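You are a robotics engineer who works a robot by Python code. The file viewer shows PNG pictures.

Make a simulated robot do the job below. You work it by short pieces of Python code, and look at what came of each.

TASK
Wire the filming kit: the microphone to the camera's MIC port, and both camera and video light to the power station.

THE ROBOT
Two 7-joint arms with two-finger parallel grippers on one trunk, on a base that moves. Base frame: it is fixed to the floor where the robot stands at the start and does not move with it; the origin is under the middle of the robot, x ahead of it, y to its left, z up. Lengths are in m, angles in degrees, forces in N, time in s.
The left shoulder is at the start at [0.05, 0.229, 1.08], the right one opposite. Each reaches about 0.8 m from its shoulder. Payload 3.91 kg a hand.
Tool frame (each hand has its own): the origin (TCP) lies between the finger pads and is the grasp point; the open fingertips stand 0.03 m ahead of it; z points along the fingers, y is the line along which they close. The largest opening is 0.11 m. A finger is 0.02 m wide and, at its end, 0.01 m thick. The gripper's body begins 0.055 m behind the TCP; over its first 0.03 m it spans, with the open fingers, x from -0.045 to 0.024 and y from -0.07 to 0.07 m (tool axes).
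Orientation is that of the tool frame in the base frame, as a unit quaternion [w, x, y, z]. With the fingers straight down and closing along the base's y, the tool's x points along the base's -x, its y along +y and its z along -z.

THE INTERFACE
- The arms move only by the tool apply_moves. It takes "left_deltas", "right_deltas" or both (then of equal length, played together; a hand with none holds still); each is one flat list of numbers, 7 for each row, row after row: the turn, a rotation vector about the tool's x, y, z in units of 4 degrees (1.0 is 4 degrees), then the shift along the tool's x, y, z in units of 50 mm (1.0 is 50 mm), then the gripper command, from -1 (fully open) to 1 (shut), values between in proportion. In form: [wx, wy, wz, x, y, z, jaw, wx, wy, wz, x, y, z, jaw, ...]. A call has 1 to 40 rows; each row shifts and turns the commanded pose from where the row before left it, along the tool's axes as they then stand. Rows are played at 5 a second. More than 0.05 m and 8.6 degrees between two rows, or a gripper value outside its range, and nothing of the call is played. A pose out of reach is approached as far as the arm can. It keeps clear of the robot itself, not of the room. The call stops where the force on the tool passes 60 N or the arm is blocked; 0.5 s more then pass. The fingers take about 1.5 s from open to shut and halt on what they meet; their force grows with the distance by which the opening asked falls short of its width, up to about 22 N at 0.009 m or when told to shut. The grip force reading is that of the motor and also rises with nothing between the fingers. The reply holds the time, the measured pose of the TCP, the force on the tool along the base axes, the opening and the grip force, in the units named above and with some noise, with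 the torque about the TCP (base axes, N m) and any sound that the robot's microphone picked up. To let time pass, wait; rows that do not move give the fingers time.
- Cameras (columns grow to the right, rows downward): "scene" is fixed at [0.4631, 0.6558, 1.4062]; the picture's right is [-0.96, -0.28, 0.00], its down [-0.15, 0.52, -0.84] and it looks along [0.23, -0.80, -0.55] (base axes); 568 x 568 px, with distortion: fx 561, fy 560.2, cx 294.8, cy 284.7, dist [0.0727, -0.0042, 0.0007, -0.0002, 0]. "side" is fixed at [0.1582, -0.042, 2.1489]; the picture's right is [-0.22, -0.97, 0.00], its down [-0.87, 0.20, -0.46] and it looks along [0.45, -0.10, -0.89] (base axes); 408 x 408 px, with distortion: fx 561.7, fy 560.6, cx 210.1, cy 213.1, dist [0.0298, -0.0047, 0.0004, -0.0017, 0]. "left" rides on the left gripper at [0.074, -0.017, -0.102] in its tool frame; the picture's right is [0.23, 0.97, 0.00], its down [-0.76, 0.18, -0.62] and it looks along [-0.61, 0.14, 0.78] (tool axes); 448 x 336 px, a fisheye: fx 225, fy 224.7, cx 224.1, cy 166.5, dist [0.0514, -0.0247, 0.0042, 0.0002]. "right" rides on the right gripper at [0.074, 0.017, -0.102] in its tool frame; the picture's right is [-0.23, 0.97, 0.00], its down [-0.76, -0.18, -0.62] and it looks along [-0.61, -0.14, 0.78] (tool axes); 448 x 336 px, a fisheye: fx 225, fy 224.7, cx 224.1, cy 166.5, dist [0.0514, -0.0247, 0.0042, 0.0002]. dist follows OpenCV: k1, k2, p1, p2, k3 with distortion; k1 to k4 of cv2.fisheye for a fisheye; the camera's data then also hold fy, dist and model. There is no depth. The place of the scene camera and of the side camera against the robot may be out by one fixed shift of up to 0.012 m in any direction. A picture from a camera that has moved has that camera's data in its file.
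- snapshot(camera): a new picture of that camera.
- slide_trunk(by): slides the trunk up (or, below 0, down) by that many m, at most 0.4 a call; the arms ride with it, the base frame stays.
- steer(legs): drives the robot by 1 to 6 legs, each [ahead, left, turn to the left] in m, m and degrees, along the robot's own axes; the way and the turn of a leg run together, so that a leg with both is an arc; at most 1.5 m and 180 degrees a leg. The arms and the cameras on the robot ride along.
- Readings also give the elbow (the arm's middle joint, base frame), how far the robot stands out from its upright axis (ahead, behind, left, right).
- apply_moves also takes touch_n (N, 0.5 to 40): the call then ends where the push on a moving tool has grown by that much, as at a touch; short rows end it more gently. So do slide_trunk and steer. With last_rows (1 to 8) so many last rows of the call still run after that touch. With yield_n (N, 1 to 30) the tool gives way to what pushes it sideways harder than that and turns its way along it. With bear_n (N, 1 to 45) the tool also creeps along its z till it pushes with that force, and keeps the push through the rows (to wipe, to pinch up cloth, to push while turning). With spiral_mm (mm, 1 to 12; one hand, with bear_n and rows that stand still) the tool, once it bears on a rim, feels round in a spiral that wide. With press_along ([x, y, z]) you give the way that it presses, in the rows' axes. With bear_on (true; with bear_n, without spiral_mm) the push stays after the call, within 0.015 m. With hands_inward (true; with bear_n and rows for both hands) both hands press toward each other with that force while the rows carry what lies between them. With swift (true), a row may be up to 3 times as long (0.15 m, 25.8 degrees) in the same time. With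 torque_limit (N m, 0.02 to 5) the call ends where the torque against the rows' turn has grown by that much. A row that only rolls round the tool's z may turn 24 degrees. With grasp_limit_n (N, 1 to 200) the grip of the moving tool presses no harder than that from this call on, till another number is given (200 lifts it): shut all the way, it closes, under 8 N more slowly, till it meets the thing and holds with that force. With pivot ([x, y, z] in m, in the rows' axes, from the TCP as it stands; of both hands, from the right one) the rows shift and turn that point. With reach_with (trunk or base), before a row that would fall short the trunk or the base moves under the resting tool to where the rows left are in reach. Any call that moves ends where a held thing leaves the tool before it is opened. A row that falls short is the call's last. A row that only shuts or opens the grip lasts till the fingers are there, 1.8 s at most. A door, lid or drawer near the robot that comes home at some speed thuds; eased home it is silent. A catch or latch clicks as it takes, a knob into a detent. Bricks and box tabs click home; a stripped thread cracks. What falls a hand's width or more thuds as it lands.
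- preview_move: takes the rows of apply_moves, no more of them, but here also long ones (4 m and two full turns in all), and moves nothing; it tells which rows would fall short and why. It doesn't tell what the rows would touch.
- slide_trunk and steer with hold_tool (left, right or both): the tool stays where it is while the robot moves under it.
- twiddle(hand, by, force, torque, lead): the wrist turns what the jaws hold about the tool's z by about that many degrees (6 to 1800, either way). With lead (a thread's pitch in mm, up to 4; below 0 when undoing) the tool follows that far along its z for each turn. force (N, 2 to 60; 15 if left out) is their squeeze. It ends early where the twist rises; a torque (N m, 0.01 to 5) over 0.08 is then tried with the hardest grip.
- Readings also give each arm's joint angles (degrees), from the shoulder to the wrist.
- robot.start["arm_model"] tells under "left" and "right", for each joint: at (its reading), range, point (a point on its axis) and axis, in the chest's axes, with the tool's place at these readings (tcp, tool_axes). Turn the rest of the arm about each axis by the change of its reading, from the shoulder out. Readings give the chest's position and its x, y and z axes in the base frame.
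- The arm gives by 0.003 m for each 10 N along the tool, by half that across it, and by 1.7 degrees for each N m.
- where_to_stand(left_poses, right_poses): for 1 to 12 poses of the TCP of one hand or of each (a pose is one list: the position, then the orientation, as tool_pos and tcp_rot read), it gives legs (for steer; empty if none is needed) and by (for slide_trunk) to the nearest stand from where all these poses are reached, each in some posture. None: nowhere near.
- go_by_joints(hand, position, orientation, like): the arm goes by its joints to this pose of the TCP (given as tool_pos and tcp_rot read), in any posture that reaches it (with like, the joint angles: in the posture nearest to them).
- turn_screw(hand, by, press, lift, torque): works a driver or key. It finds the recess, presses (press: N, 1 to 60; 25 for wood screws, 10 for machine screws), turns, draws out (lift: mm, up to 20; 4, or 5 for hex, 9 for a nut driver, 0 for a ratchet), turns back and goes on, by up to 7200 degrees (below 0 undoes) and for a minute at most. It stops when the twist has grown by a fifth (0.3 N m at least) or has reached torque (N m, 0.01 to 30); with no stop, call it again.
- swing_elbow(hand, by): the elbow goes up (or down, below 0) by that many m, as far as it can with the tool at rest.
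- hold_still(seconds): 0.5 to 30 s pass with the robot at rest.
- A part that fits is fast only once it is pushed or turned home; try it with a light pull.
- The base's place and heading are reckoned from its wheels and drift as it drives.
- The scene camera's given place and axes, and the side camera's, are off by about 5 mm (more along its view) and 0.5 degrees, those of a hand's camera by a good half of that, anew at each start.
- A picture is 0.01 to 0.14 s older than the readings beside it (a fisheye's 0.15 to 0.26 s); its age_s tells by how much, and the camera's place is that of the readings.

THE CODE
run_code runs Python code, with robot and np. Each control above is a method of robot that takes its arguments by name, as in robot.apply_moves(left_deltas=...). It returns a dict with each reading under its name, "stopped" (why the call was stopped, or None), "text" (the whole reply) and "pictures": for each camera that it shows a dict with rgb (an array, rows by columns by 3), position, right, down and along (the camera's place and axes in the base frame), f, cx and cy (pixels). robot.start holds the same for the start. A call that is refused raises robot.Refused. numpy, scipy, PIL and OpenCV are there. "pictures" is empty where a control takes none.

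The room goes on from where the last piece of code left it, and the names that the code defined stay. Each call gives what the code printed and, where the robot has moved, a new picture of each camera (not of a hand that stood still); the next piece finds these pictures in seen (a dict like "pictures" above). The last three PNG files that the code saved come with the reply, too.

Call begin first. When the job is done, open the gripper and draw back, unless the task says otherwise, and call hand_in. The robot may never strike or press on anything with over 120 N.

Request:
begin()

```text
The code runs in /workdir/runs/start0.
t: 0.0
left_tool_pos: [0.3466, 0.0636, 1.1195]
left_tcp_rot: [0.0, 0.0, 1.0, 0.001]
left_wrist_force: [0.0, 0.1, 0.2]
left_torque: [-0.02, -0.05, 0.02]
left_grip_width: 0.1098
left_gripper_force: 0.1
left_joint angles: [107.1, 22.5, -65.4, 103.3, -65.2, 115.2, -90.1]
left_elbow: [0.3303, 0.3295, 1.1747]
right_tool_pos: [0.377, -0.2359, 1.1167]
right_tcp_rot: [0.0, 0.0, 1.0, 0.0]
right_wrist_force: [0.1, 0.6, -0.5]
right_torque: [-0.06, -0.01, -0.01]
right_grip_width: 0.11
right_gripper_force: 0.1
right_joint angles: [-18.1, 139.1, 40.1, 106.4, -42.6, 87.3, -139.3]
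right_elbow: [0.1395, -0.4222, 1.3086]
trunk travel left (down, up): [-0.3, 0.203]
robot x, y, heading: [0.0022, -0.0033, 0.3]
stands out: [0.424, 0.295, 0.396, 0.497]
chest position: [0.0002, 0.0007, 1.0801]
chest axes: [[1.0, 0.0, 0.0], [0.0, 1.0, 0.0], [0.0, 0.0, 1.0]]
at 0 s; pictures: scene, right, left, side
```

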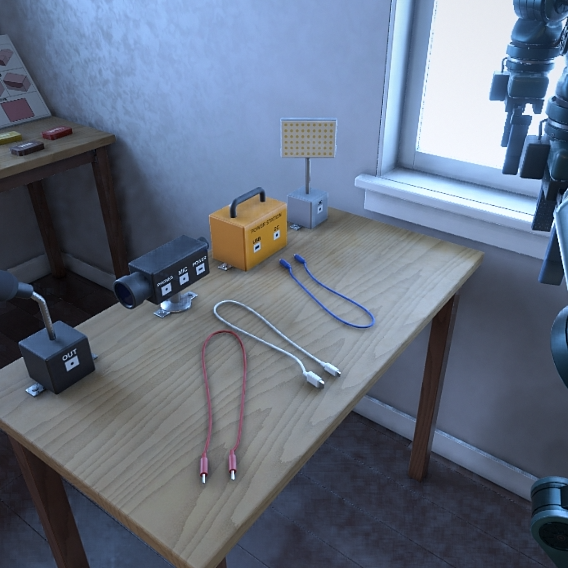

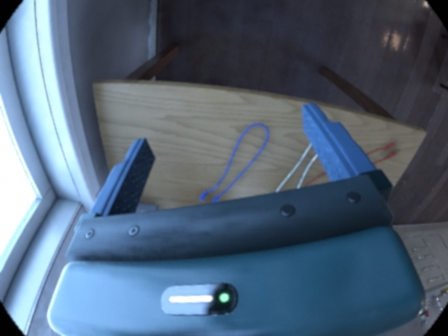

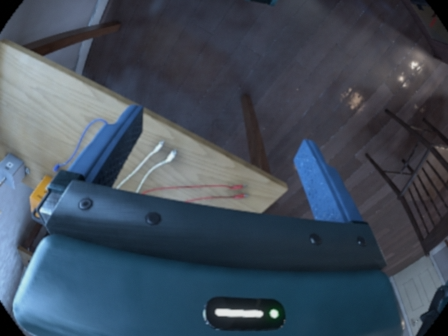

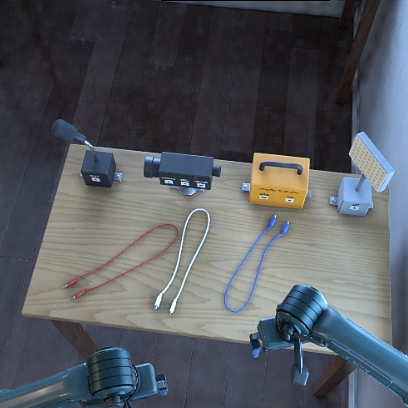

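```python
import cv2, json
from PIL import Image
print(robot.start.keys())
for k,v in robot.start['pictures'].items():
    print(k,{a:b for a,b in v.items() if a!='rgb'})
print(robot.start['arm_model'])
def crop(p,box,s,name):
    im=Image.fromarray(p['rgb'] if isinstance(p,dict) else p).crop(box); im=im.resize((int(im.width*s),int(im.height*s)),Image.BICUBIC); im.save(name)
P0=robot.start['pictures']
crop(P0['scene'],(0,160,340,410),4,'a.png')
crop(P0['scene'],(170,230,400,500),4,'b.png')
crop(P0['side'],(30,110,408,340),4,'c.png')
```

```text
dict_keys(['stopped', 'text', 't', 'left_tool_pos', 'left_tcp_rot', 'left_wrist_force', 'left_torque', 'left_grip_width', 'left_gripper_force', 'left_joint angles', 'left_elbow', 'right_tool_pos', 'right_tcp_rot', 'right_wrist_force', 'right_torque', 'right_grip_width', 'right_gripper_force', 'right_joint angles', 'right_elbow', 'trunk travel left (down, up)', 'robot x, y, heading', 'stands out', 'chest position', 'chest axes', 'pictures', 'arm_model'])
scene {'position': array([0.4631, 0.6558, 1.4062]), 'right': array([-0.9602, -0.2793,  0.    ]), 'down': array([-0.1525,  0.5242, -0.8378]), 'along': array([ 0.234 , -0.8045, -0.546 ]), 'f': 561.0, 'cx': 294.8, 'cy': 284.7, 'fy': 560.2, 'dist': array([ 0.0727, -0.0042,  0.0007, -0.0002,  0.    ]), 'model': 'radial', 'age_s': 0.073}
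right {'position': array([ 0.3014, -0.2208,  1.2185]), 'right': array([ 2.276e-01,  9.738e-01, -6.000e-04]), 'down': array([ 0.7619, -0.1777,  0.6228]), 'along': array([ 0.6064, -0.1423, -0.7823]), 'f': 225.0, 'cx': 224.1, 'cy': 166.5, 'fy': 224.7, 'dist': array([ 0.0514, -0.0247,  0.0042,  0.0002]), 'model': 'fisheye', 'age_s': 0.181}
left {'position': array([0.2739, 0.0454, 1.2213]), 'right': array([-2.271e-01,  9.739e-01,  2.000e-04]), 'down': array([0.7618, 0.1776, 0.6231]), 'along': array([ 0.6068,  0.1416, -0.7821]), 'f': 225.0, 'cx': 224.1, 'cy': 166.5, 'fy': 224.7, 'dist': array([ 0.0514, -0.0247,  0.0042,  0.0002]), 'model': 'fisheye', 'age_s': 0.172}
side {'position': array([ 0.1582, -0.042 ,  2.1489]), 'right': array([-0.2248, -0.9744,  0.    ]), 'down': array([-0.8667,  0.2   , -0.4569]), 'along': array([ 0.4452, -0.1027, -0.8895]), 'f': 561.7, 'cx': 210.1, 'cy': 213.1, 'fy': 560.6, 'dist': array([ 0.0298, -0.0047,  0.0004, -0.0017,  0.    ]), 'model': 'radial', 'age_s': 0.057}
{'left': {'at': [107.11, 22.52, -65.37, 103.25, -65.23, 115.16, -90.13], 'range': [[-66.0, 170.0], [-23.0, 147.0], [-147.0, 147.0], [2.0, 144.0], [-164.0, 164.0], [-115.0, 115.0], [-172.0, 172.0]], 'point': [[0.05, 0.1646, 0.0], [0.05, 0.229, 0.0], [0.1321, 0.2646, 0.0253], [0.3279, 0.331, 0.0942], [0.3463, 0.2477, 0.1426], [0.3467, 0.063, 0.2293], [0.3467, 0.063, 0.1743]], 'axis': [[0.0, -1.0, 0.0], [-0.2941, 0.0, 0.9558], [-0.8829, -0.3831, -0.2717], [0.4199, -0.3849, -0.8219], [-0.0023, 0.9052, -0.4251], [1.0, 0.0025, 0.0], [0.0, -0.0001, 1.0]], 'slides': [False, False, False, False, False, False, False], 'tcp': [0.3467, 0.063, 0.0393], 'tool_axes': [[-1.0, -0.0002, 0.0], [-0.0002, 1.0, 0.0001], [0.0, 0.0001, -1.0]]}, 'right': {'at': [-18.09, 139.09, 40.08, 106.43, -42.59, 87.32, -139.27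], 'range': [[-66.0, 170.0], [-23.0, 147.0], [-147.0, 147.0], [2.0, 144.0], [-164.0, 164.0], [-115.0, 115.0], [-172.0, 172.0]], 'point': [[0.05, -0.1646, 0.0], [0.05, -0.229, 0.0], [0.0718, -0.2899, 0.0668], [0.1399, -0.4223, 0.226], [0.2219, -0.3695, 0.2362], [0.3763, -0.2365, 0.2267], [0.3763, -0.2365, 0.1717]], 'axis': [[0.0, -1.0, 0.0], [-0.9506, 0.0, 0.3105], [0.2347, -0.6548, 0.7184], [-0.4564, 0.5783, 0.6762], [0.7568, 0.652, -0.0467], [-0.6527, 0.7577, 0.0003], [-0.0002, 0.0003, -1.0]], 'slides': [False, False, False, False, False, False, False], 'tcp': [0.3763, -0.2364, 0.0367], 'tool_axes': [[-1.0, -0.0002, 0.0002], [-0.0002, 1.0, 0.0003], [-0.0002, 0.0003, -1.0]]}}
at 0 s; pictures: a.png, b.png, c.png
```

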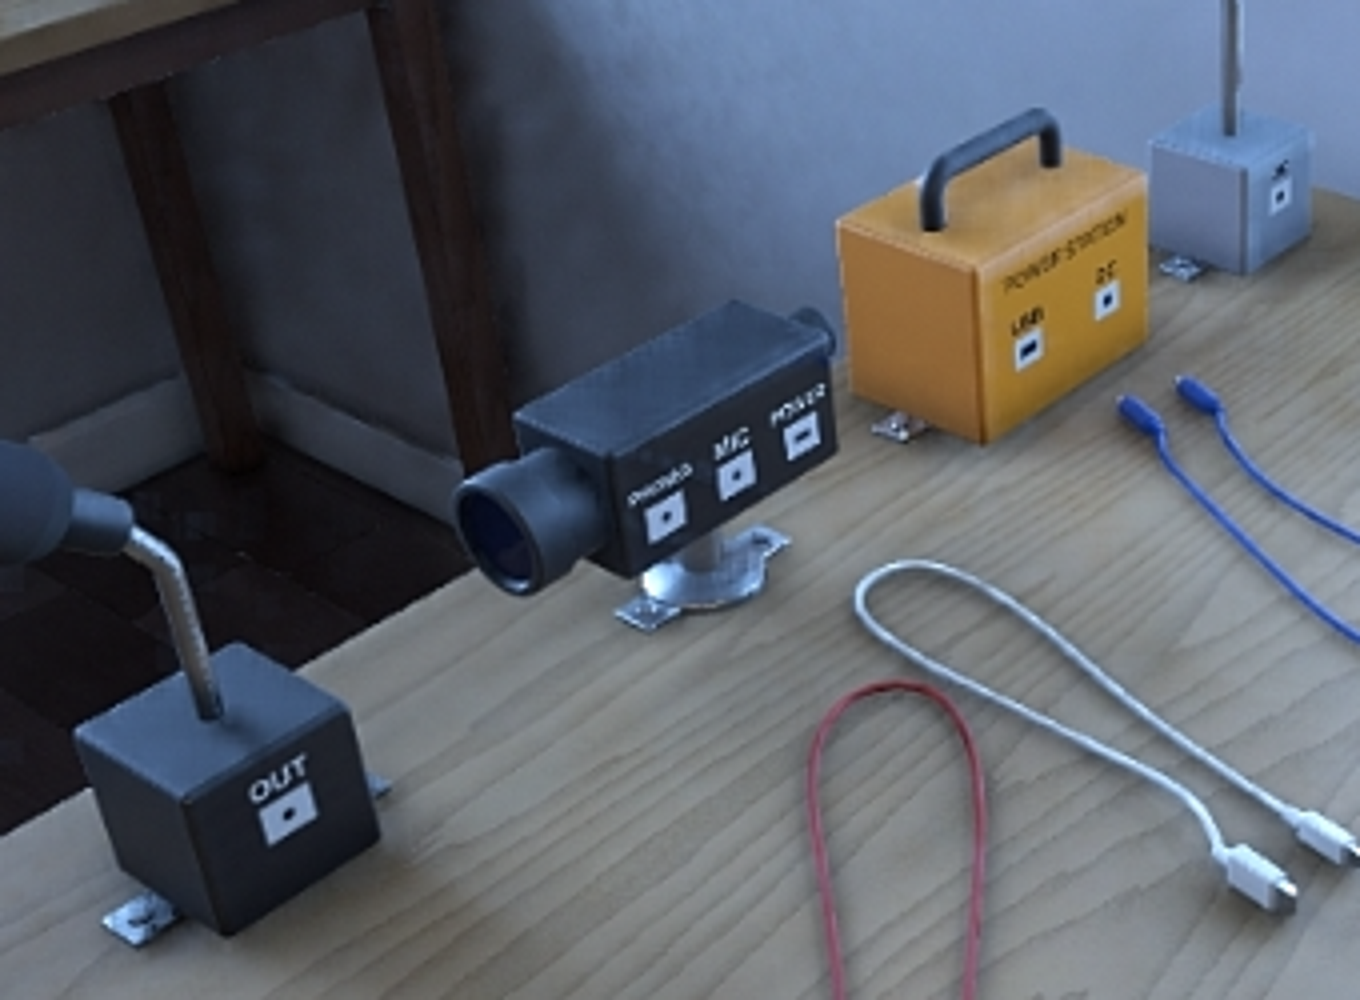

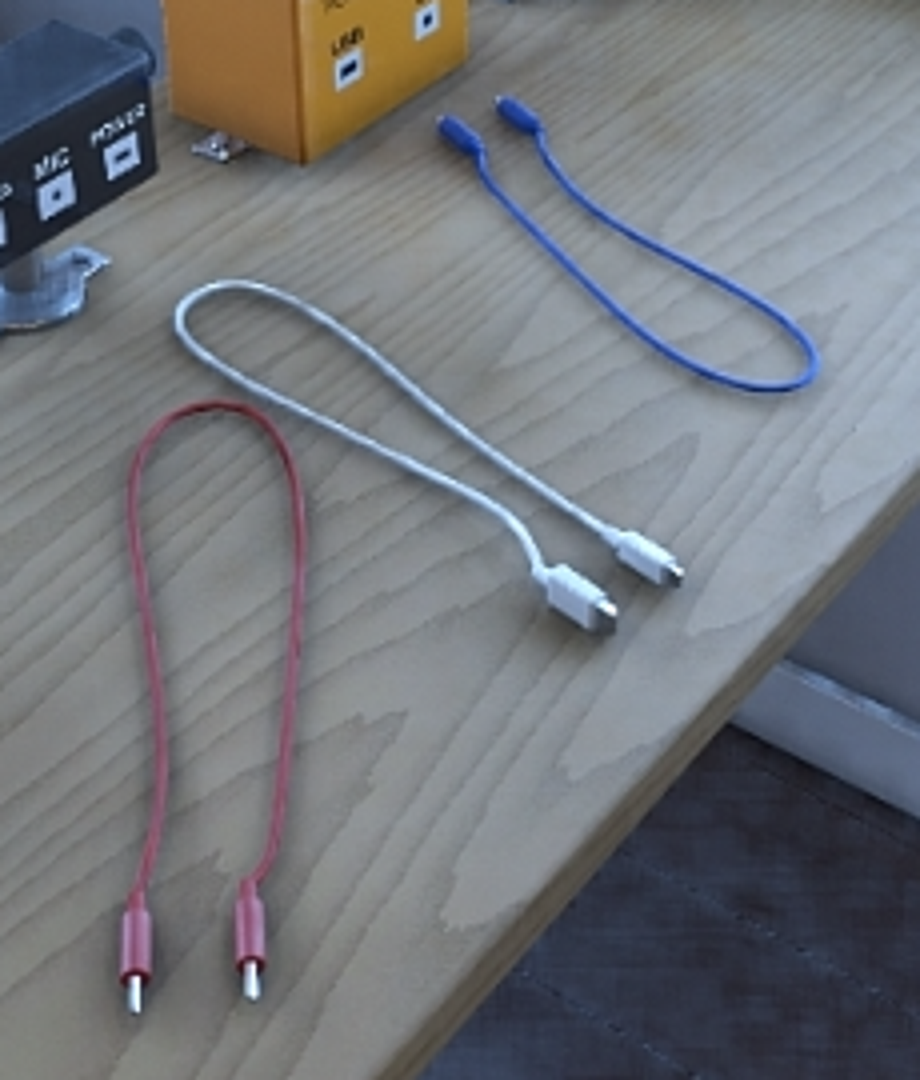

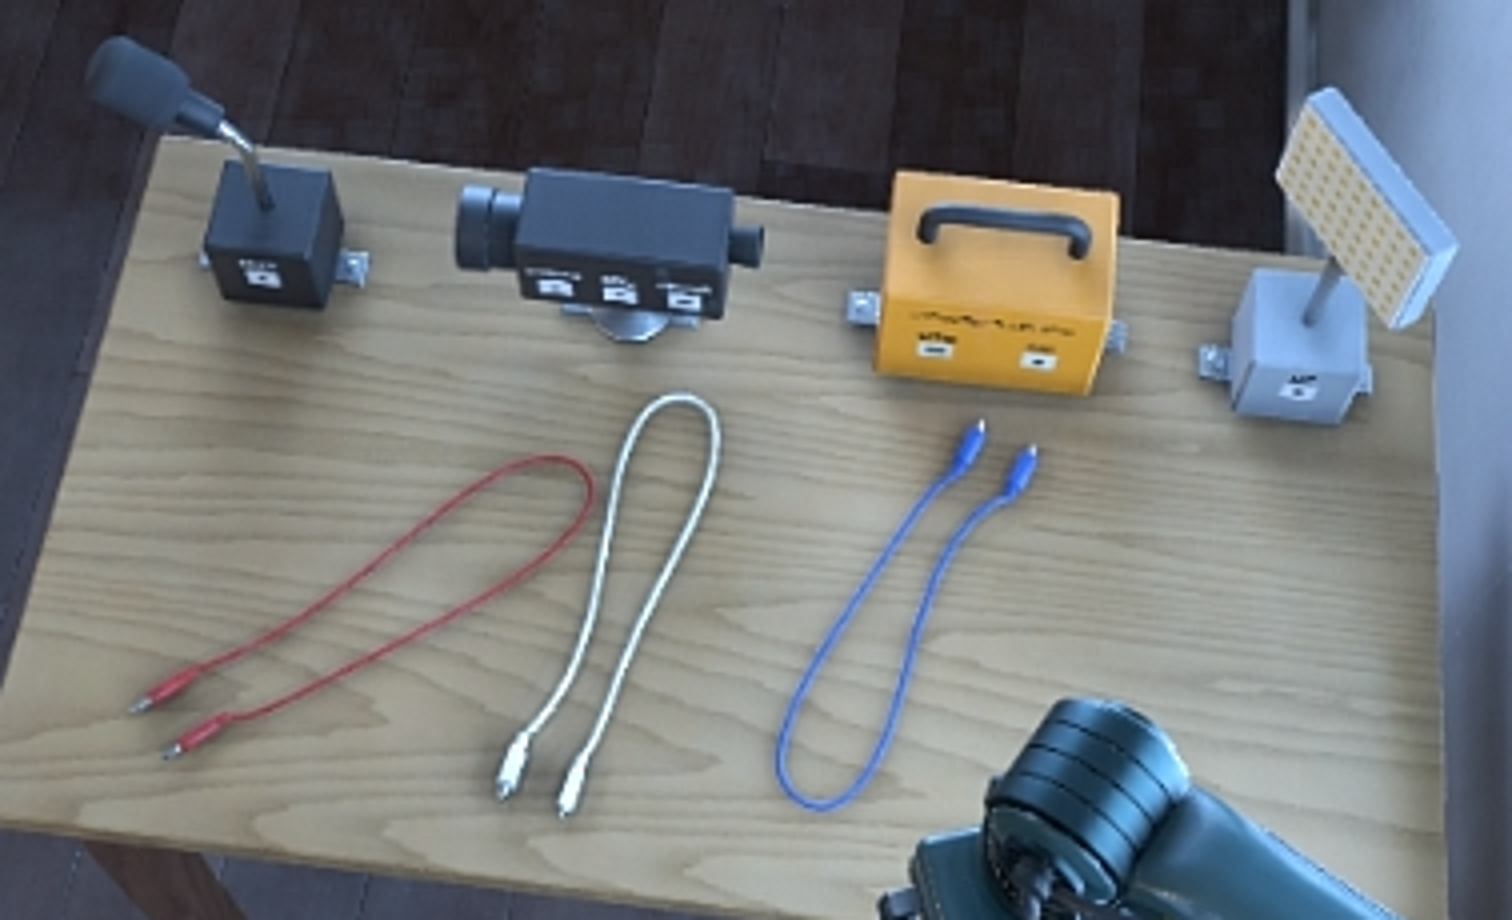

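```python
from scipy.spatial.transform import Rotation as Rot
np.set_printoptions(precision=4,suppress=True,linewidth=150)
def Kof(p): return np.array([[p['f'],0,p['cx']],[0,p.get('fy',p['f']),p['cy']],[0,0,1.]])
def Cof(p):
    M=np.array([p['right'],p['down'],p['along']]).T
    u,s,vt=np.linalg.svd(M); return u@vt
def ray(p,uv):
    uv=np.array(uv,float).reshape(1,1,2)
    if p['model']=='fisheye': n=cv2.fisheye.undistortPoints(uv,Kof(p),np.array(p['dist'],float))
    else: n=cv2.undistortPoints(uv,Kof(p),np.array(p['dist'],float))
    d=Cof(p)@np.array([n[0,0,0],n[0,0,1],1]); return np.array(p['position'],float),d/np.linalg.norm(d)
def proj(p,X):
    X=np.array(X,float).reshape(-1,3); c=(X-p['position'])@Cof(p)
    if p['model']=='fisheye':
        r=np.hypot(c[:,0],c[:,1]); th=np.arctan2(r,c[:,2]); k=p['dist']
        td=th*(1+k[0]*th**2+k[1]*th**4+k[2]*th**6+k[3]*th**8); s=td/np.maximum(r,1e-12)
        uv=np.c_[p['f']*c[:,0]*s+p['cx'],p['fy']*c[:,1]*s+p['cy']]
    else:
        uv=cv2.projectPoints(c,np.zeros(3),np.zeros(3),Kof(p),np.array(p['dist'],float))[0].reshape(-1,2)
    return uv if len(uv)>1 else uv[0]
def tri(*obs):
    A=np.zeros((3,3));b=np.zeros(3)
    for p,uv in obs:
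        o,d=ray(p,uv);M=np.eye(3)-np.outer(d,d);A+=M;b+=M@o
    X=np.linalg.solve(A,b)
    return X,[np.round(proj(p,X)-uv,1) for p,uv in obs]
def onz(p,uv,z):
    o,d=ray(p,uv);return o+d*(z-o[2])/d[2]
def onplane(p,uv,X,n):
    o,d=ray(p,uv);return o+d*((np.array(X)-o)@n)/(d@n)
def uc(x,y,x0,y0,s): return (x0+(x+.5)/s-.5,y0+(y+.5)/s-.5)
A=lambda x,y:uc(x,y,0,160,4);B=lambda x,y:uc(x,y,170,230,4);C=lambda x,y:uc(x,y,30,110,4)
pts={'OUT':(A(288,814),C(263,278)),'PHONES':(A(666,517),C(555,288)),'MIC':(A(737,476),C(619,294)),'POWER':(A(802,438),C(684,302)),'USB':(A(1028,350),C(935,350)),'DC':(A(1107,300),C(1038,361)),'LDC':(A(1281,196),C(1297,392)),
'r1tip':(B(135,1010),C(131,712)),'r2tip':(B(252,998),C(167,757)),'r1b':(B(137,905),C(195,671)),'r2b':(B(248,895),C(225,720)),'w1tip':(B(610,620),C(503,797)),'w2tip':(B(680,577),C(564,815)),
'b1tip':(B(438,118),C(982,422)),'b2tip':(B(498,98),C(1034,447)),'psbl':(A(984,443),C(876,372)),'psbr':(A(1146,342),C(1090,395)),'micbl':(A(226,936),C(223,298)),'micbr':(A(380,838),C(326,308)),'lbl':(A(1245,275),C(1235,415)),'lbr':(A(1311,236),C(1342,424)),
'tabc':((202,580),(22,313))}
W={}
for k,(a,c) in pts.items():
    X,e=tri((P0['scene'],a),(P0['side'],c));W[k]=X;print(k,X,e)
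```

```text
OUT [1.0038 0.0881 0.8034] [array([-1.5, -0.6]), array([0.4, 0.8])]
PHONES [ 0.9319 -0.1054  0.8364] [array([-0.8, -0.4]), array([0.2, 0.6])]
MIC [ 0.9168 -0.1466  0.8366] [array([-1.1, -0.6]), array([0.3, 0.8])]
POWER [ 0.902  -0.188   0.8356] [array([-0.9, -0.5]), array([0.2, 0.7])]
USB [ 0.8436 -0.3495  0.8067] [array([-0.6, -0.3]), array([0.1, 0.5])]
DC [ 0.8193 -0.4152  0.8076] [array([-0.5, -0.3]), array([0.1, 0.5])]
LDC [ 0.7585 -0.5791  0.8054] [array([-0.3, -0.2]), array([0.1, 0.3])]
r1tip [0.7204 0.2175 0.7706] [array([-1.6, -0.9]), array([0.2, 1. ])]
r2tip [0.6862 0.1993 0.7663] [array([-1.8, -1. ]), array([0.2, 1.1])]
r1b [0.7398 0.1748 0.7673] [array([-1.9, -1. ]), array([0.2, 1.2])]
r2b [0.7029 0.1602 0.7672] [array([-1.4, -0.8]), array([0.1, 0.9])]
w1tip [ 0.6105 -0.0047  0.7734] [array([-0.8, -0.4]), array([0.1, 0.6])]
w2tip [ 0.5899 -0.0399  0.7718] [array([-1.3, -0.7]), array([0.1, 0.9])]
b1tip [ 0.8007 -0.3744  0.7693] [array([-0.6, -0.3]), array([0.1, 0.5])]
b2tip [ 0.774  -0.4036  0.7703] [array([-0.5, -0.3]), array([0.1, 0.4])]
psbl [ 0.8576 -0.3141  0.7653] [array([-0.4, -0.2]), array([0.1, 0.3])]
psbr [ 0.8088 -0.4559  0.7602] [array([-0.4, -0.2]), array([0.1, 0.4])]
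micbl [1.018  0.1216 0.7645] [array([-1.6, -0.7]), array([0.4, 0.9])]
micbr [0.9949 0.0521 0.762 ] [array([-1.5, -0.7]), array([0.4, 0.9])]
lbl [ 0.7714 -0.5482  0.7634] [array([0.2, 0.1]), array([-0. , -0.2])]
lbr [ 0.7476 -0.6187  0.7607] [array([-0.4, -0.2]), array([0.1, 0.4])]
tabc [0.6779 0.3276 0.753 ] [array([-5.1, -3.1]), array([0.3, 2.7])]
at 0 s; pictures: none, as the robot has not moved
```

```python
ang=np.radians(-19.5); nn=np.array([np.cos(ang),np.sin(ang),0]); ll=np.array([-np.sin(ang),np.cos(ang),0]); zz=np.array([0,0,1.])
T=lambda X:np.array([X@nn,X@ll,X[2]])
for k,v in W.items(): print(k,T(v))
sc=P0['scene'];sd=P0['side']
print('table',[T(onz(sc,uv,0.76)) for uv in [(485,252),(330,208),(208,565),(0,412)]])
print('table side',[T(onz(sd,uv,0.76)) for uv in [(22,313),(70,144),(388,175),(391,340),(250,341)]])
print('baseboard',[T(onz(sc,uv,0.0)) for uv in [(360,417),(440,455),(525,500)]])
print('legs',[T(onz(sc,uv,0.0)) for uv in [(420,480)]])
print('baseboard side',[T(onz(sd,uv,0.0)) for uv in [(352,120),(352,160),(352,395)]])
crop(sc,(300,0,568,568),2,'a.png')
crop(sd,(0,0,408,408),2.5,'b.png')
crop(P0['right'],(0,0,448,336),3,'c.png')
```

```text
OUT [0.9168 0.4181 0.8034]
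PHONES [0.9137 0.2117 0.8364]
MIC [0.9132 0.1679 0.8366]
POWER [0.913  0.1239 0.8356]
USB [ 0.9119 -0.0479  0.8067]
DC [ 0.9109 -0.1179  0.8076]
LDC [ 0.9084 -0.2927  0.8054]
r1tip [0.6064 0.4455 0.7706]
r2tip [0.5803 0.417  0.7663]
r1b [0.639  0.4117 0.7673]
r2b [0.6091 0.3856 0.7672]
w1tip [0.5771 0.1993 0.7734]
w2tip [0.5694 0.1593 0.7718]
b1tip [ 0.8797 -0.0857  0.7693]
b2tip [ 0.8643 -0.1221  0.7703]
psbl [ 0.9133 -0.0099  0.7653]
psbr [ 0.9146 -0.1598  0.7602]
micbl [0.9191 0.4544 0.7645]
micbr [0.9205 0.3812 0.762 ]
lbl [ 0.9102 -0.2593  0.7634]
lbr [ 0.9113 -0.3337  0.7607]
tabc [0.5297 0.5351 0.753 ]
table [array([ 0.5224, -0.3994,  0.76  ]), array([ 0.9394, -0.3917,  0.76  ]), array([0.5255, 0.5201, 0.76  ]), array([0.9552, 0.5238, 0.76  ])]
table side [array([0.5347, 0.5351, 0.76  ]), array([1.0539, 0.5318, 0.76  ]), array([ 1.0526, -0.4003,  0.76  ]), array([ 0.5705, -0.3926,  0.76  ]), array([ 0.5276, -0.0451,  0.76  ])]
baseboard [array([ 0.8242, -0.4457,  0.    ]), array([ 0.5448, -0.455 ,  0.    ]), array([ 0.2883, -0.4492,  0.    ])]
legs [array([ 0.5554, -0.3334,  0.    ])]
baseboard side [array([ 1.8245, -0.468 ,  0.    ]), array([ 1.6009, -0.4679,  0.    ]), array([ 0.5714, -0.4654,  0.    ])]
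at 0 s; pictures: a.png, b.png, c.png
```

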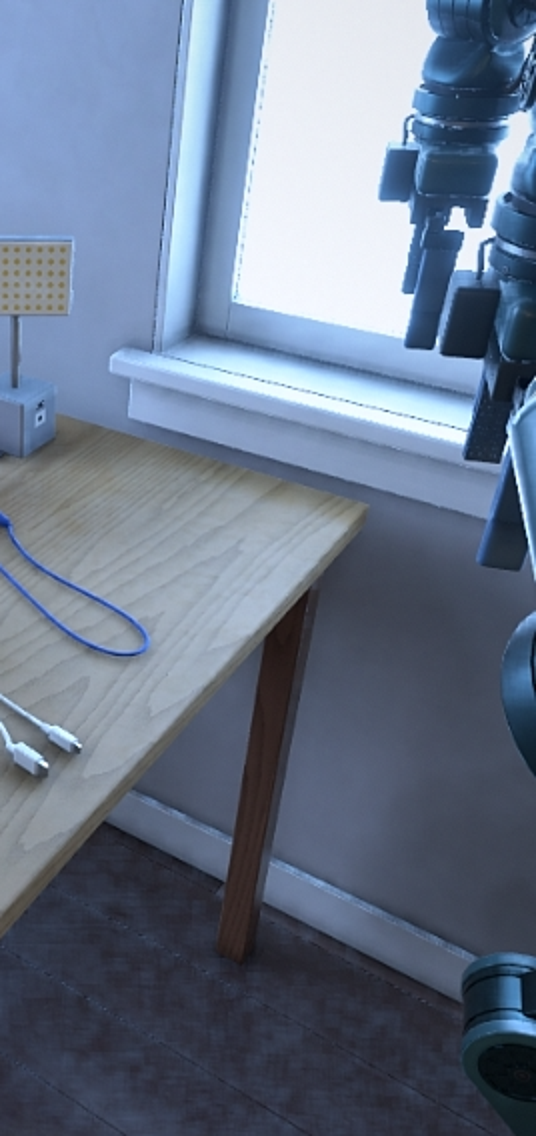

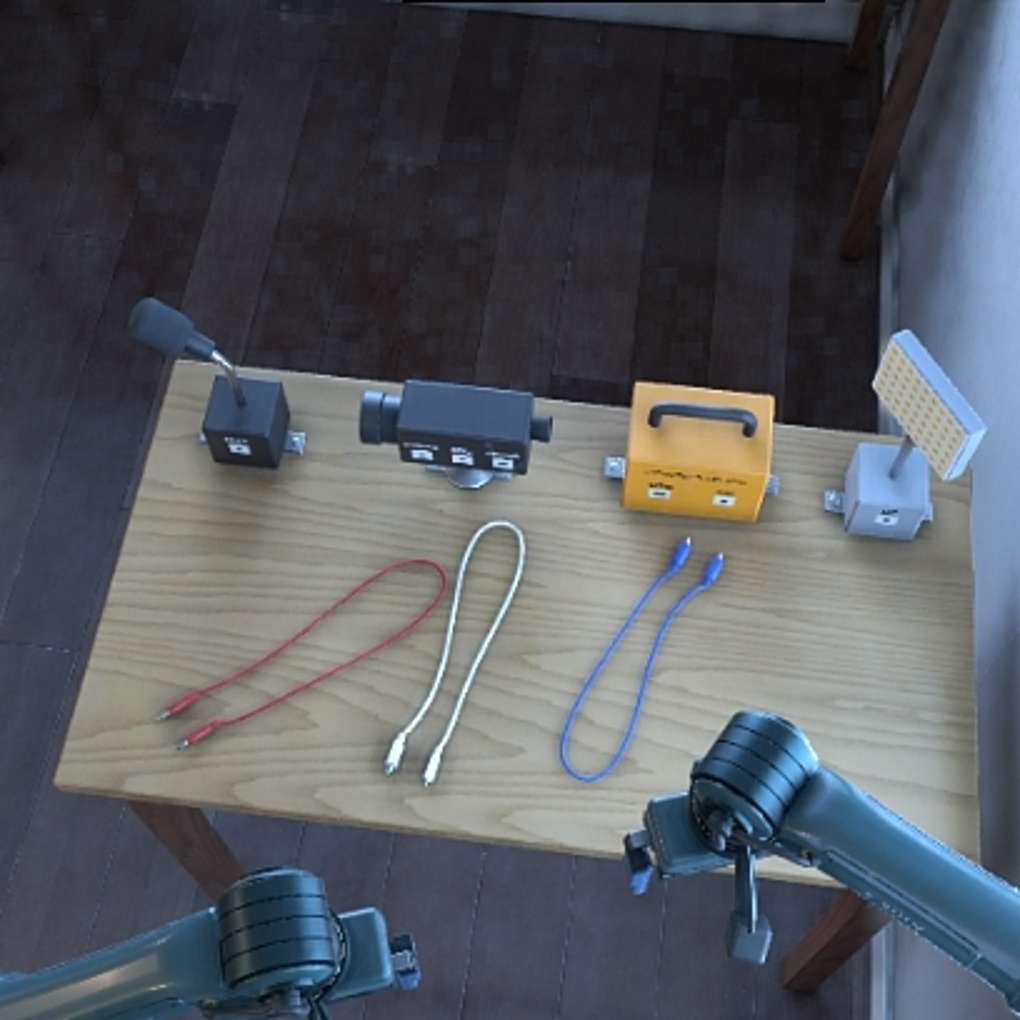

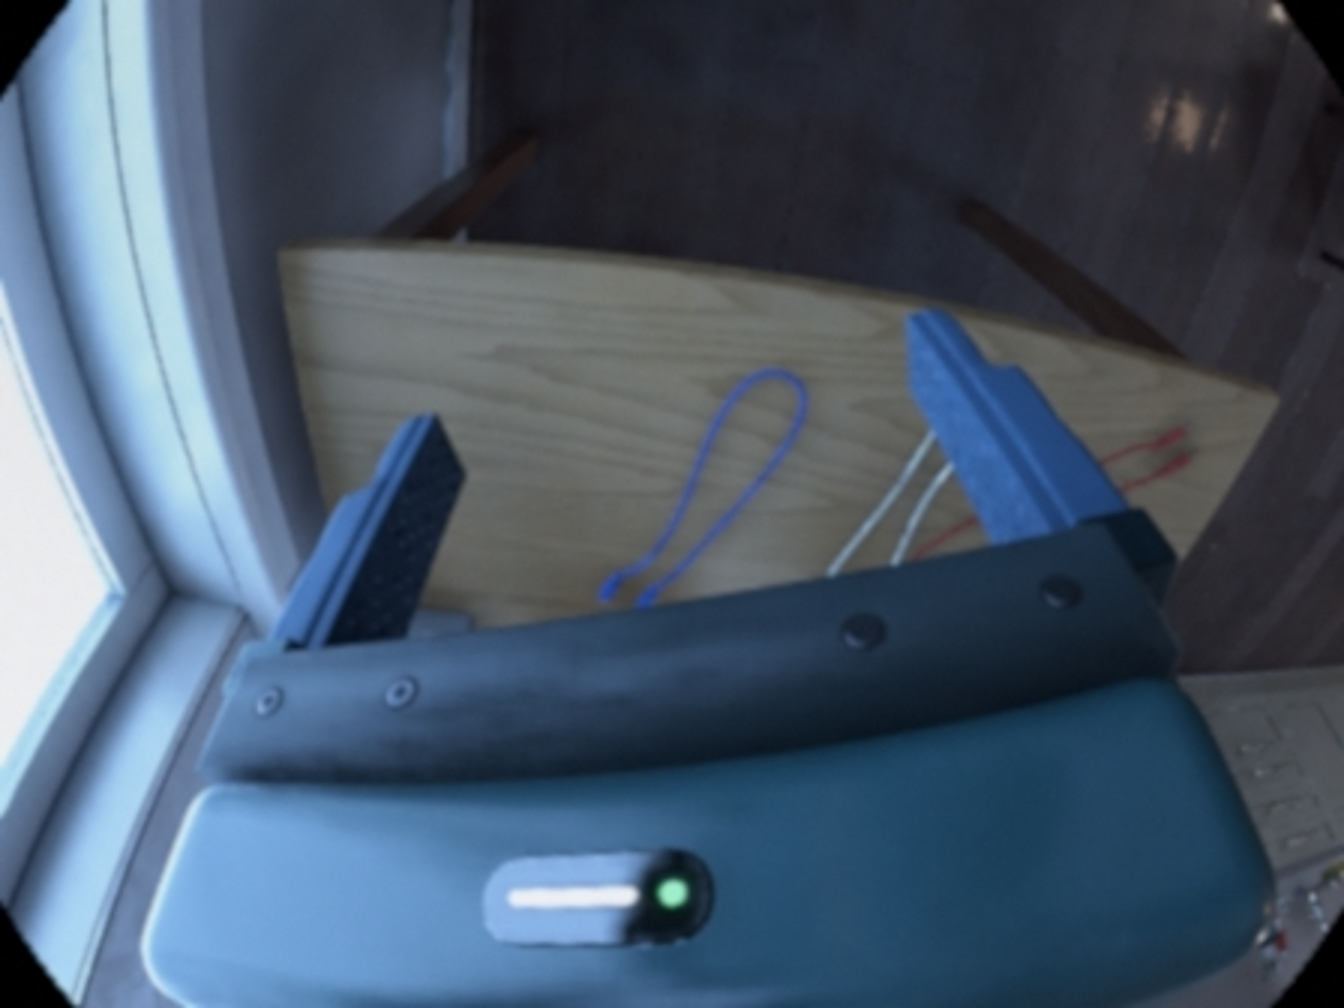

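```python
for uv in [(531,495),(552,340),(560,550)]:
    print([onplane(sc,uv,[0,y,0],np.array([0,1,0])) for y in (0.0,0.08)])
S=dict(robot.start)
def upd(r):
    for k,v in r.items():
        if k!='pictures': S[k]=v
    return r
def q2R(q): return Rot.from_quat([q[1],q[2],q[3],q[0]]).as_matrix()
def R2q(R):
    q=Rot.from_matrix(R).as_quat(); return [float(q[3]),float(q[0]),float(q[1]),float(q[2])]
def pose(h): return np.array(S[h+'_tool_pos'],float),q2R(S[h+'_tcp_rot'])
MT=np.array([nn,ll,zz]).T
def Wd(n,l,z): return MT@np.array([n,l,z])
def Rz(a): return Rot.from_euler('z',a,degrees=True).as_matrix()
def Ry(a): return Rot.from_euler('y',a,degrees=True).as_matrix()
def Rx(a): return Rot.from_euler('x',a,degrees=True).as_matrix()
RD=np.diag([-1.,1,-1])
def ori(yaw=0,tilt=0,roll=0):
    # yaw relative to table normal; tilt>0 fingers lean forward
    return MT@Rz(yaw)@Rx(roll)@Ry(-tilt)@RD
def ps(p,R): return [float(x) for x in p]+R2q(R)
print(robot.where_to_stand(right_poses=[ps(Wd(.87,-.293,.83),ori(0,20)),ps(Wd(.87,-.118,.83),ori(0,20)),ps(Wd(.84,-.1,.79),ori(-20,20))]))
print(robot.where_to_stand(left_poses=[ps(Wd(.87,.418,.83),ori(0,20)),ps(Wd(.87,.168,.86),ori(0,20)),ps(Wd(.62,.42,.79),ori(130,20))]))
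print(robot.preview_move(right_deltas=[0,0,0,-2,0,0,-1]))
```

```text
[array([0.2669, 0.    , 0.6364]), array([0.2908, 0.08  , 0.7303])]
[array([0.3032, 0.    , 0.9386]), array([0.3227, 0.08  , 0.9956])]
[array([0.2008, 0.    , 0.5239]), array([0.2328, 0.08  , 0.6315])]
{'stopped': None, 'text': 'legs: [[0.225, -0.075, 0.0]]\nby: 0.0', 'legs': [[0.225, -0.075, 0.0]], 'by': 0.0, 'pictures': {}}
{'stopped': None, 'text': 'legs: [[0.3, -0.075, 0.0], [0.0, 0.0, -15.0]]\nby: 0.0', 'legs': [[0.3, -0.075, 0.0], [0.0, 0.0, -15.0]], 'by': 0.0, 'pictures': {}}
{'stopped': None, 'text': 'every row is in reach', 'every row is in reach': '', 'pictures': {}}
at 0 s; pictures: scene, side
```

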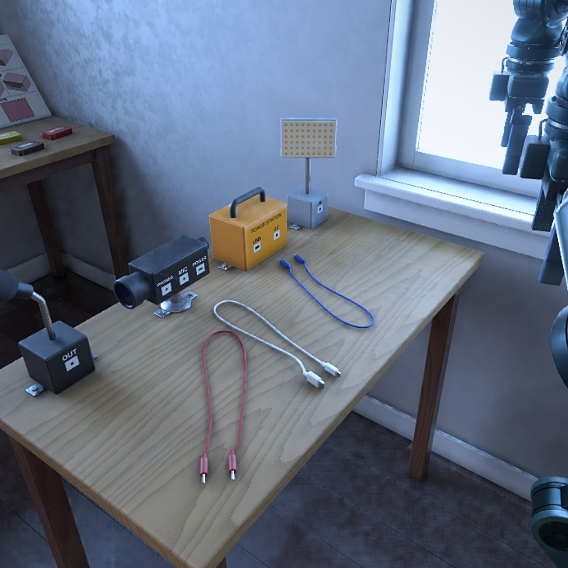

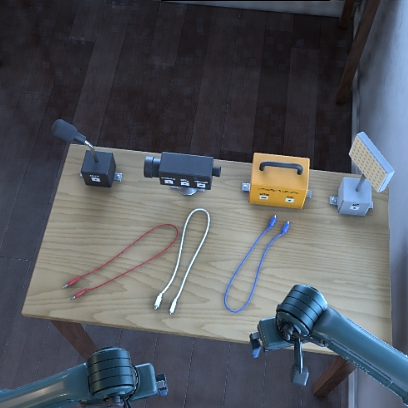

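```python
JAW={'left':-1.,'right':-1.}
def rows_between(p0,R0,p1,R1,jaw,step=0.03,astep=7.,n=None):
    rv=Rot.from_matrix(R0.T@R1).as_rotvec(); 
    if n is None: n=int(max(1,np.ceil(np.linalg.norm(p1-p0)/step),np.ceil(np.degrees(np.linalg.norm(rv))/astep)))
    out=[];R=R0.copy()
    for i in range(n):
        d=R.T@((p1-p0)/n)
        out.append(list(np.degrees(rv/n)/4)+list(d/0.05)+[jaw])
        R=R@Rot.from_rotvec(rv/n).as_matrix()
    return out
def flat(rows): return [float(x) for r in rows for x in r]
PIC=dict(P0)
def call(fn,**kw):
    r=upd(getattr(robot,fn)(**kw))
    PIC.update(r.get('pictures',{}))
    if r.get('stopped'): print('STOPPED:',r['stopped'])
    return r
def yt(R):
    M=MT.T@R@RD.T; e=Rot.from_matrix(M).as_euler('ZXY',degrees=True); return np.round([e[0],-e[2],e[1]],1)
def st(h=None):
    for k in ([h] if h else ['left','right']):
        p,R=pose(k); print(k,'T',T(p),'yaw/tilt/roll',yt(R),'F',T(np.array(S[k+'_wrist_force'])).round(1),'w',S[k+'_grip_width'],'gf',S[k+'_gripper_force'],'q',S[k+'_joint angles'],'elb',T(np.array(S[k+'_elbow'])).round(3))
def plan(h,wps,jaw=None,**kw):
    p,R=pose(h);rows=[]
    j=JAW[h] if jaw is None else jaw
    for p1,R1 in wps:
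        p1=p if p1 is None else np.array(p1,float); R1=R if R1 is None else R1
        rows+=rows_between(p,R,p1,R1,j,**kw);p,R=p1,R1
    return rows
def prev(h,wps):
    rows=plan(h,wps,step=0.1,astep=20)
    t=robot.preview_move(**{h+'_deltas':flat(rows)})['text'];return t
def go(h,wps,jaw=None,step=0.03,astep=7.,**kw):
    if jaw is not None: JAW[h]=jaw
    rows=plan(h,wps,step=step,astep=astep)
    for i in range(0,len(rows),40):
        r=call('apply_moves',**{h+'_deltas':flat(rows[i:i+40])},**kw)
        if r.get('stopped'): break
    return r
p,R=pose('left')
wp=[(p+[0.03,0.06,0],Rz(-75)@R),(p+[0.05,0.1,0],Rz(-150)@R)]
print(prev('left',wp))
wp2=[(p+[0.03,0.06,0],Rz(75)@R),(p+[0.05,0.1,0],Rz(150)@R)]
print(prev('left',wp2))
```

```text
left hand would fall short: row 4, 5, 6, 7, 8 (row 4: joint 6, 7 at its end (1 is at the shoulder); short by 0.004 m and 3.0 degrees; another posture of the arm reaches the last pose; with reach_with the robot looks for a place from which the rows are in reach)
every row is in reach
at 0 s; pictures: scene, side
```

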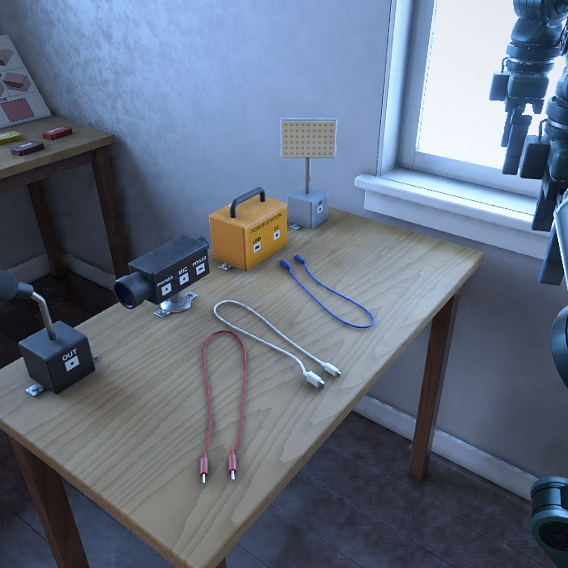

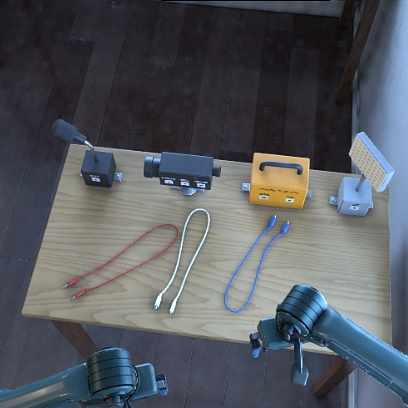

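```python
wp2=[(p+[0.0,0.12,0],Rz(100)@R),(p+[-0.03,0.28,-0.05],Rz(200)@R)]
print(prev('left',wp2))
r=go('left',wp2);print(r['text']);st()
crop(PIC['left'],(0,0,448,336),2.5,'a.png')
```

```text
every row is in reach
t: 6.5
left_tool_pos: [0.3174, 0.3432, 1.0705]
left_tcp_rot: [0.002, 0.985, 0.174, 0.001]
left_wrist_force: [0.2, -0.4, -0.2]
left_torque: [-0.03, -0.01, -0.02]
left_grip_width: 0.1098
left_gripper_force: 0.0
left_joint angles: [141.2, 77.4, -109.3, 120.0, -64.5, 110.8, 65.6]
left_elbow: [0.1093, 0.5253, 1.1447]
right_tool_pos: [0.377, -0.2361, 1.1166]
right_tcp_rot: [0.0, 0.0, 1.0, 0.0]
right_wrist_force: [-0.2, -1.0, -0.5]
right_torque: [-0.01, 0.02, -0.05]
right_grip_width: 0.11
right_gripper_force: 0.0
right_joint angles: [-18.1, 139.0, 40.0, 106.6, -42.7, 87.2, -139.2]
right_elbow: [0.1385, -0.4233, 1.3073]
left joints allow a turn about the tool's z of: [240.0, -110.0]
trunk travel left (down, up): [-0.3, 0.203]
robot x, y, heading: [0.0022, -0.0033, 0.3]
stands out: [0.424, 0.295, 0.593, 0.497]
chest position: [0.0003, 0.0, 1.0806]
chest axes: [[1.0, 0.0, 0.0], [0.0, 1.0, 0.0001], [0.0, -0.0001, 1.0]]
left T [0.1846 0.4295 1.0705] yaw/tilt/roll [-140.5   -0.1    0.2] F [ 0.3 -0.3 -0.2] w 0.1098 gf 0.0 q [141.2, 77.4, -109.3, 120.0, -64.5, 110.8, 65.6] elb [-0.072  0.532  1.145]
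right T [ 0.4342 -0.0967  1.1166] yaw/tilt/roll [19.5 -0.   0. ] F [ 0.1 -1.  -0.5] w 0.11 gf 0.0 q [-18.1, 139.0, 40.0, 106.6, -42.7, 87.2, -139.2] elb [ 0.272 -0.353  1.307]
at 6 s; pictures: scene, left, side, a.png
```

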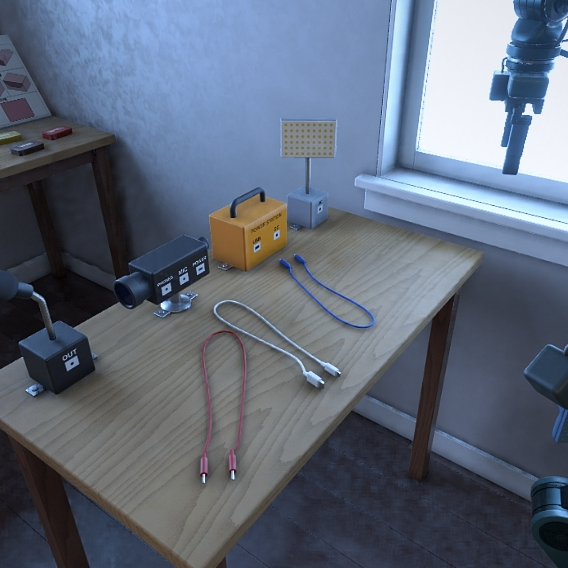

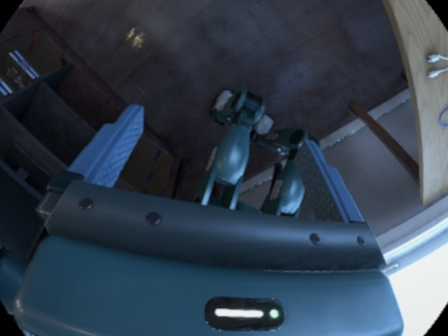

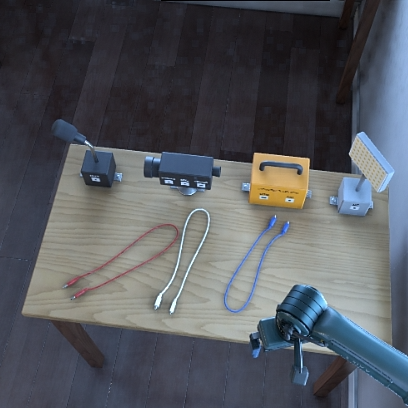

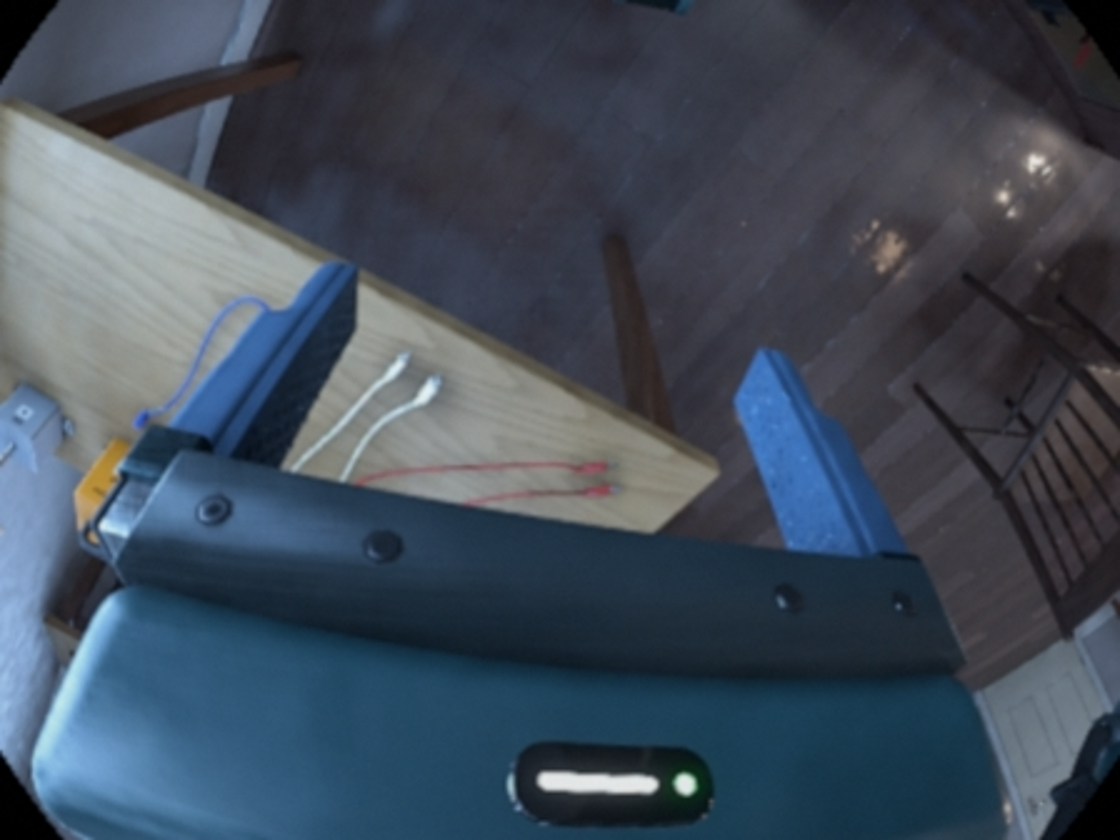

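```python
def snap(c):
    r=robot.snapshot(camera=c); upd(r); PIC[c]=r['pictures'][c]; return PIC[c]
L=snap('left'); print({a:b for a,b in L.items() if a!='rgb'})
crop(L,(150,60,350,230),6,'a.png')
crop(snap('scene'),(440,320,568,568),4,'b.png')
print(tri((L,(294,137)),(PIC['scene'],(552,510))))
print(tri((L,(247,106)),(PIC['scene'],(552,510))))
```

```text
{'position': array([0.3797, 0.3829, 1.1717]), 'right': array([ 0.5494, -0.8355,  0.0018]), 'down': array([-0.6547, -0.4291,  0.6223]), 'along': array([-0.5192, -0.3431, -0.7828]), 'f': 225.0, 'cx': 224.1, 'cy': 166.5, 'fy': 224.7, 'dist': array([ 0.0514, -0.0247,  0.0042,  0.0002]), 'model': 'fisheye', 'age_s': 0.167}
(array([0.2707, 0.1301, 0.7734]), [array([ 2. , -2.9]), array([6.6, 0.5])])
(array([0.3426, 0.3339, 1.0196]), [array([ 5.5, -8.7]), array([10.8,  0.8])])
at 6 s; pictures: a.png, b.png
```

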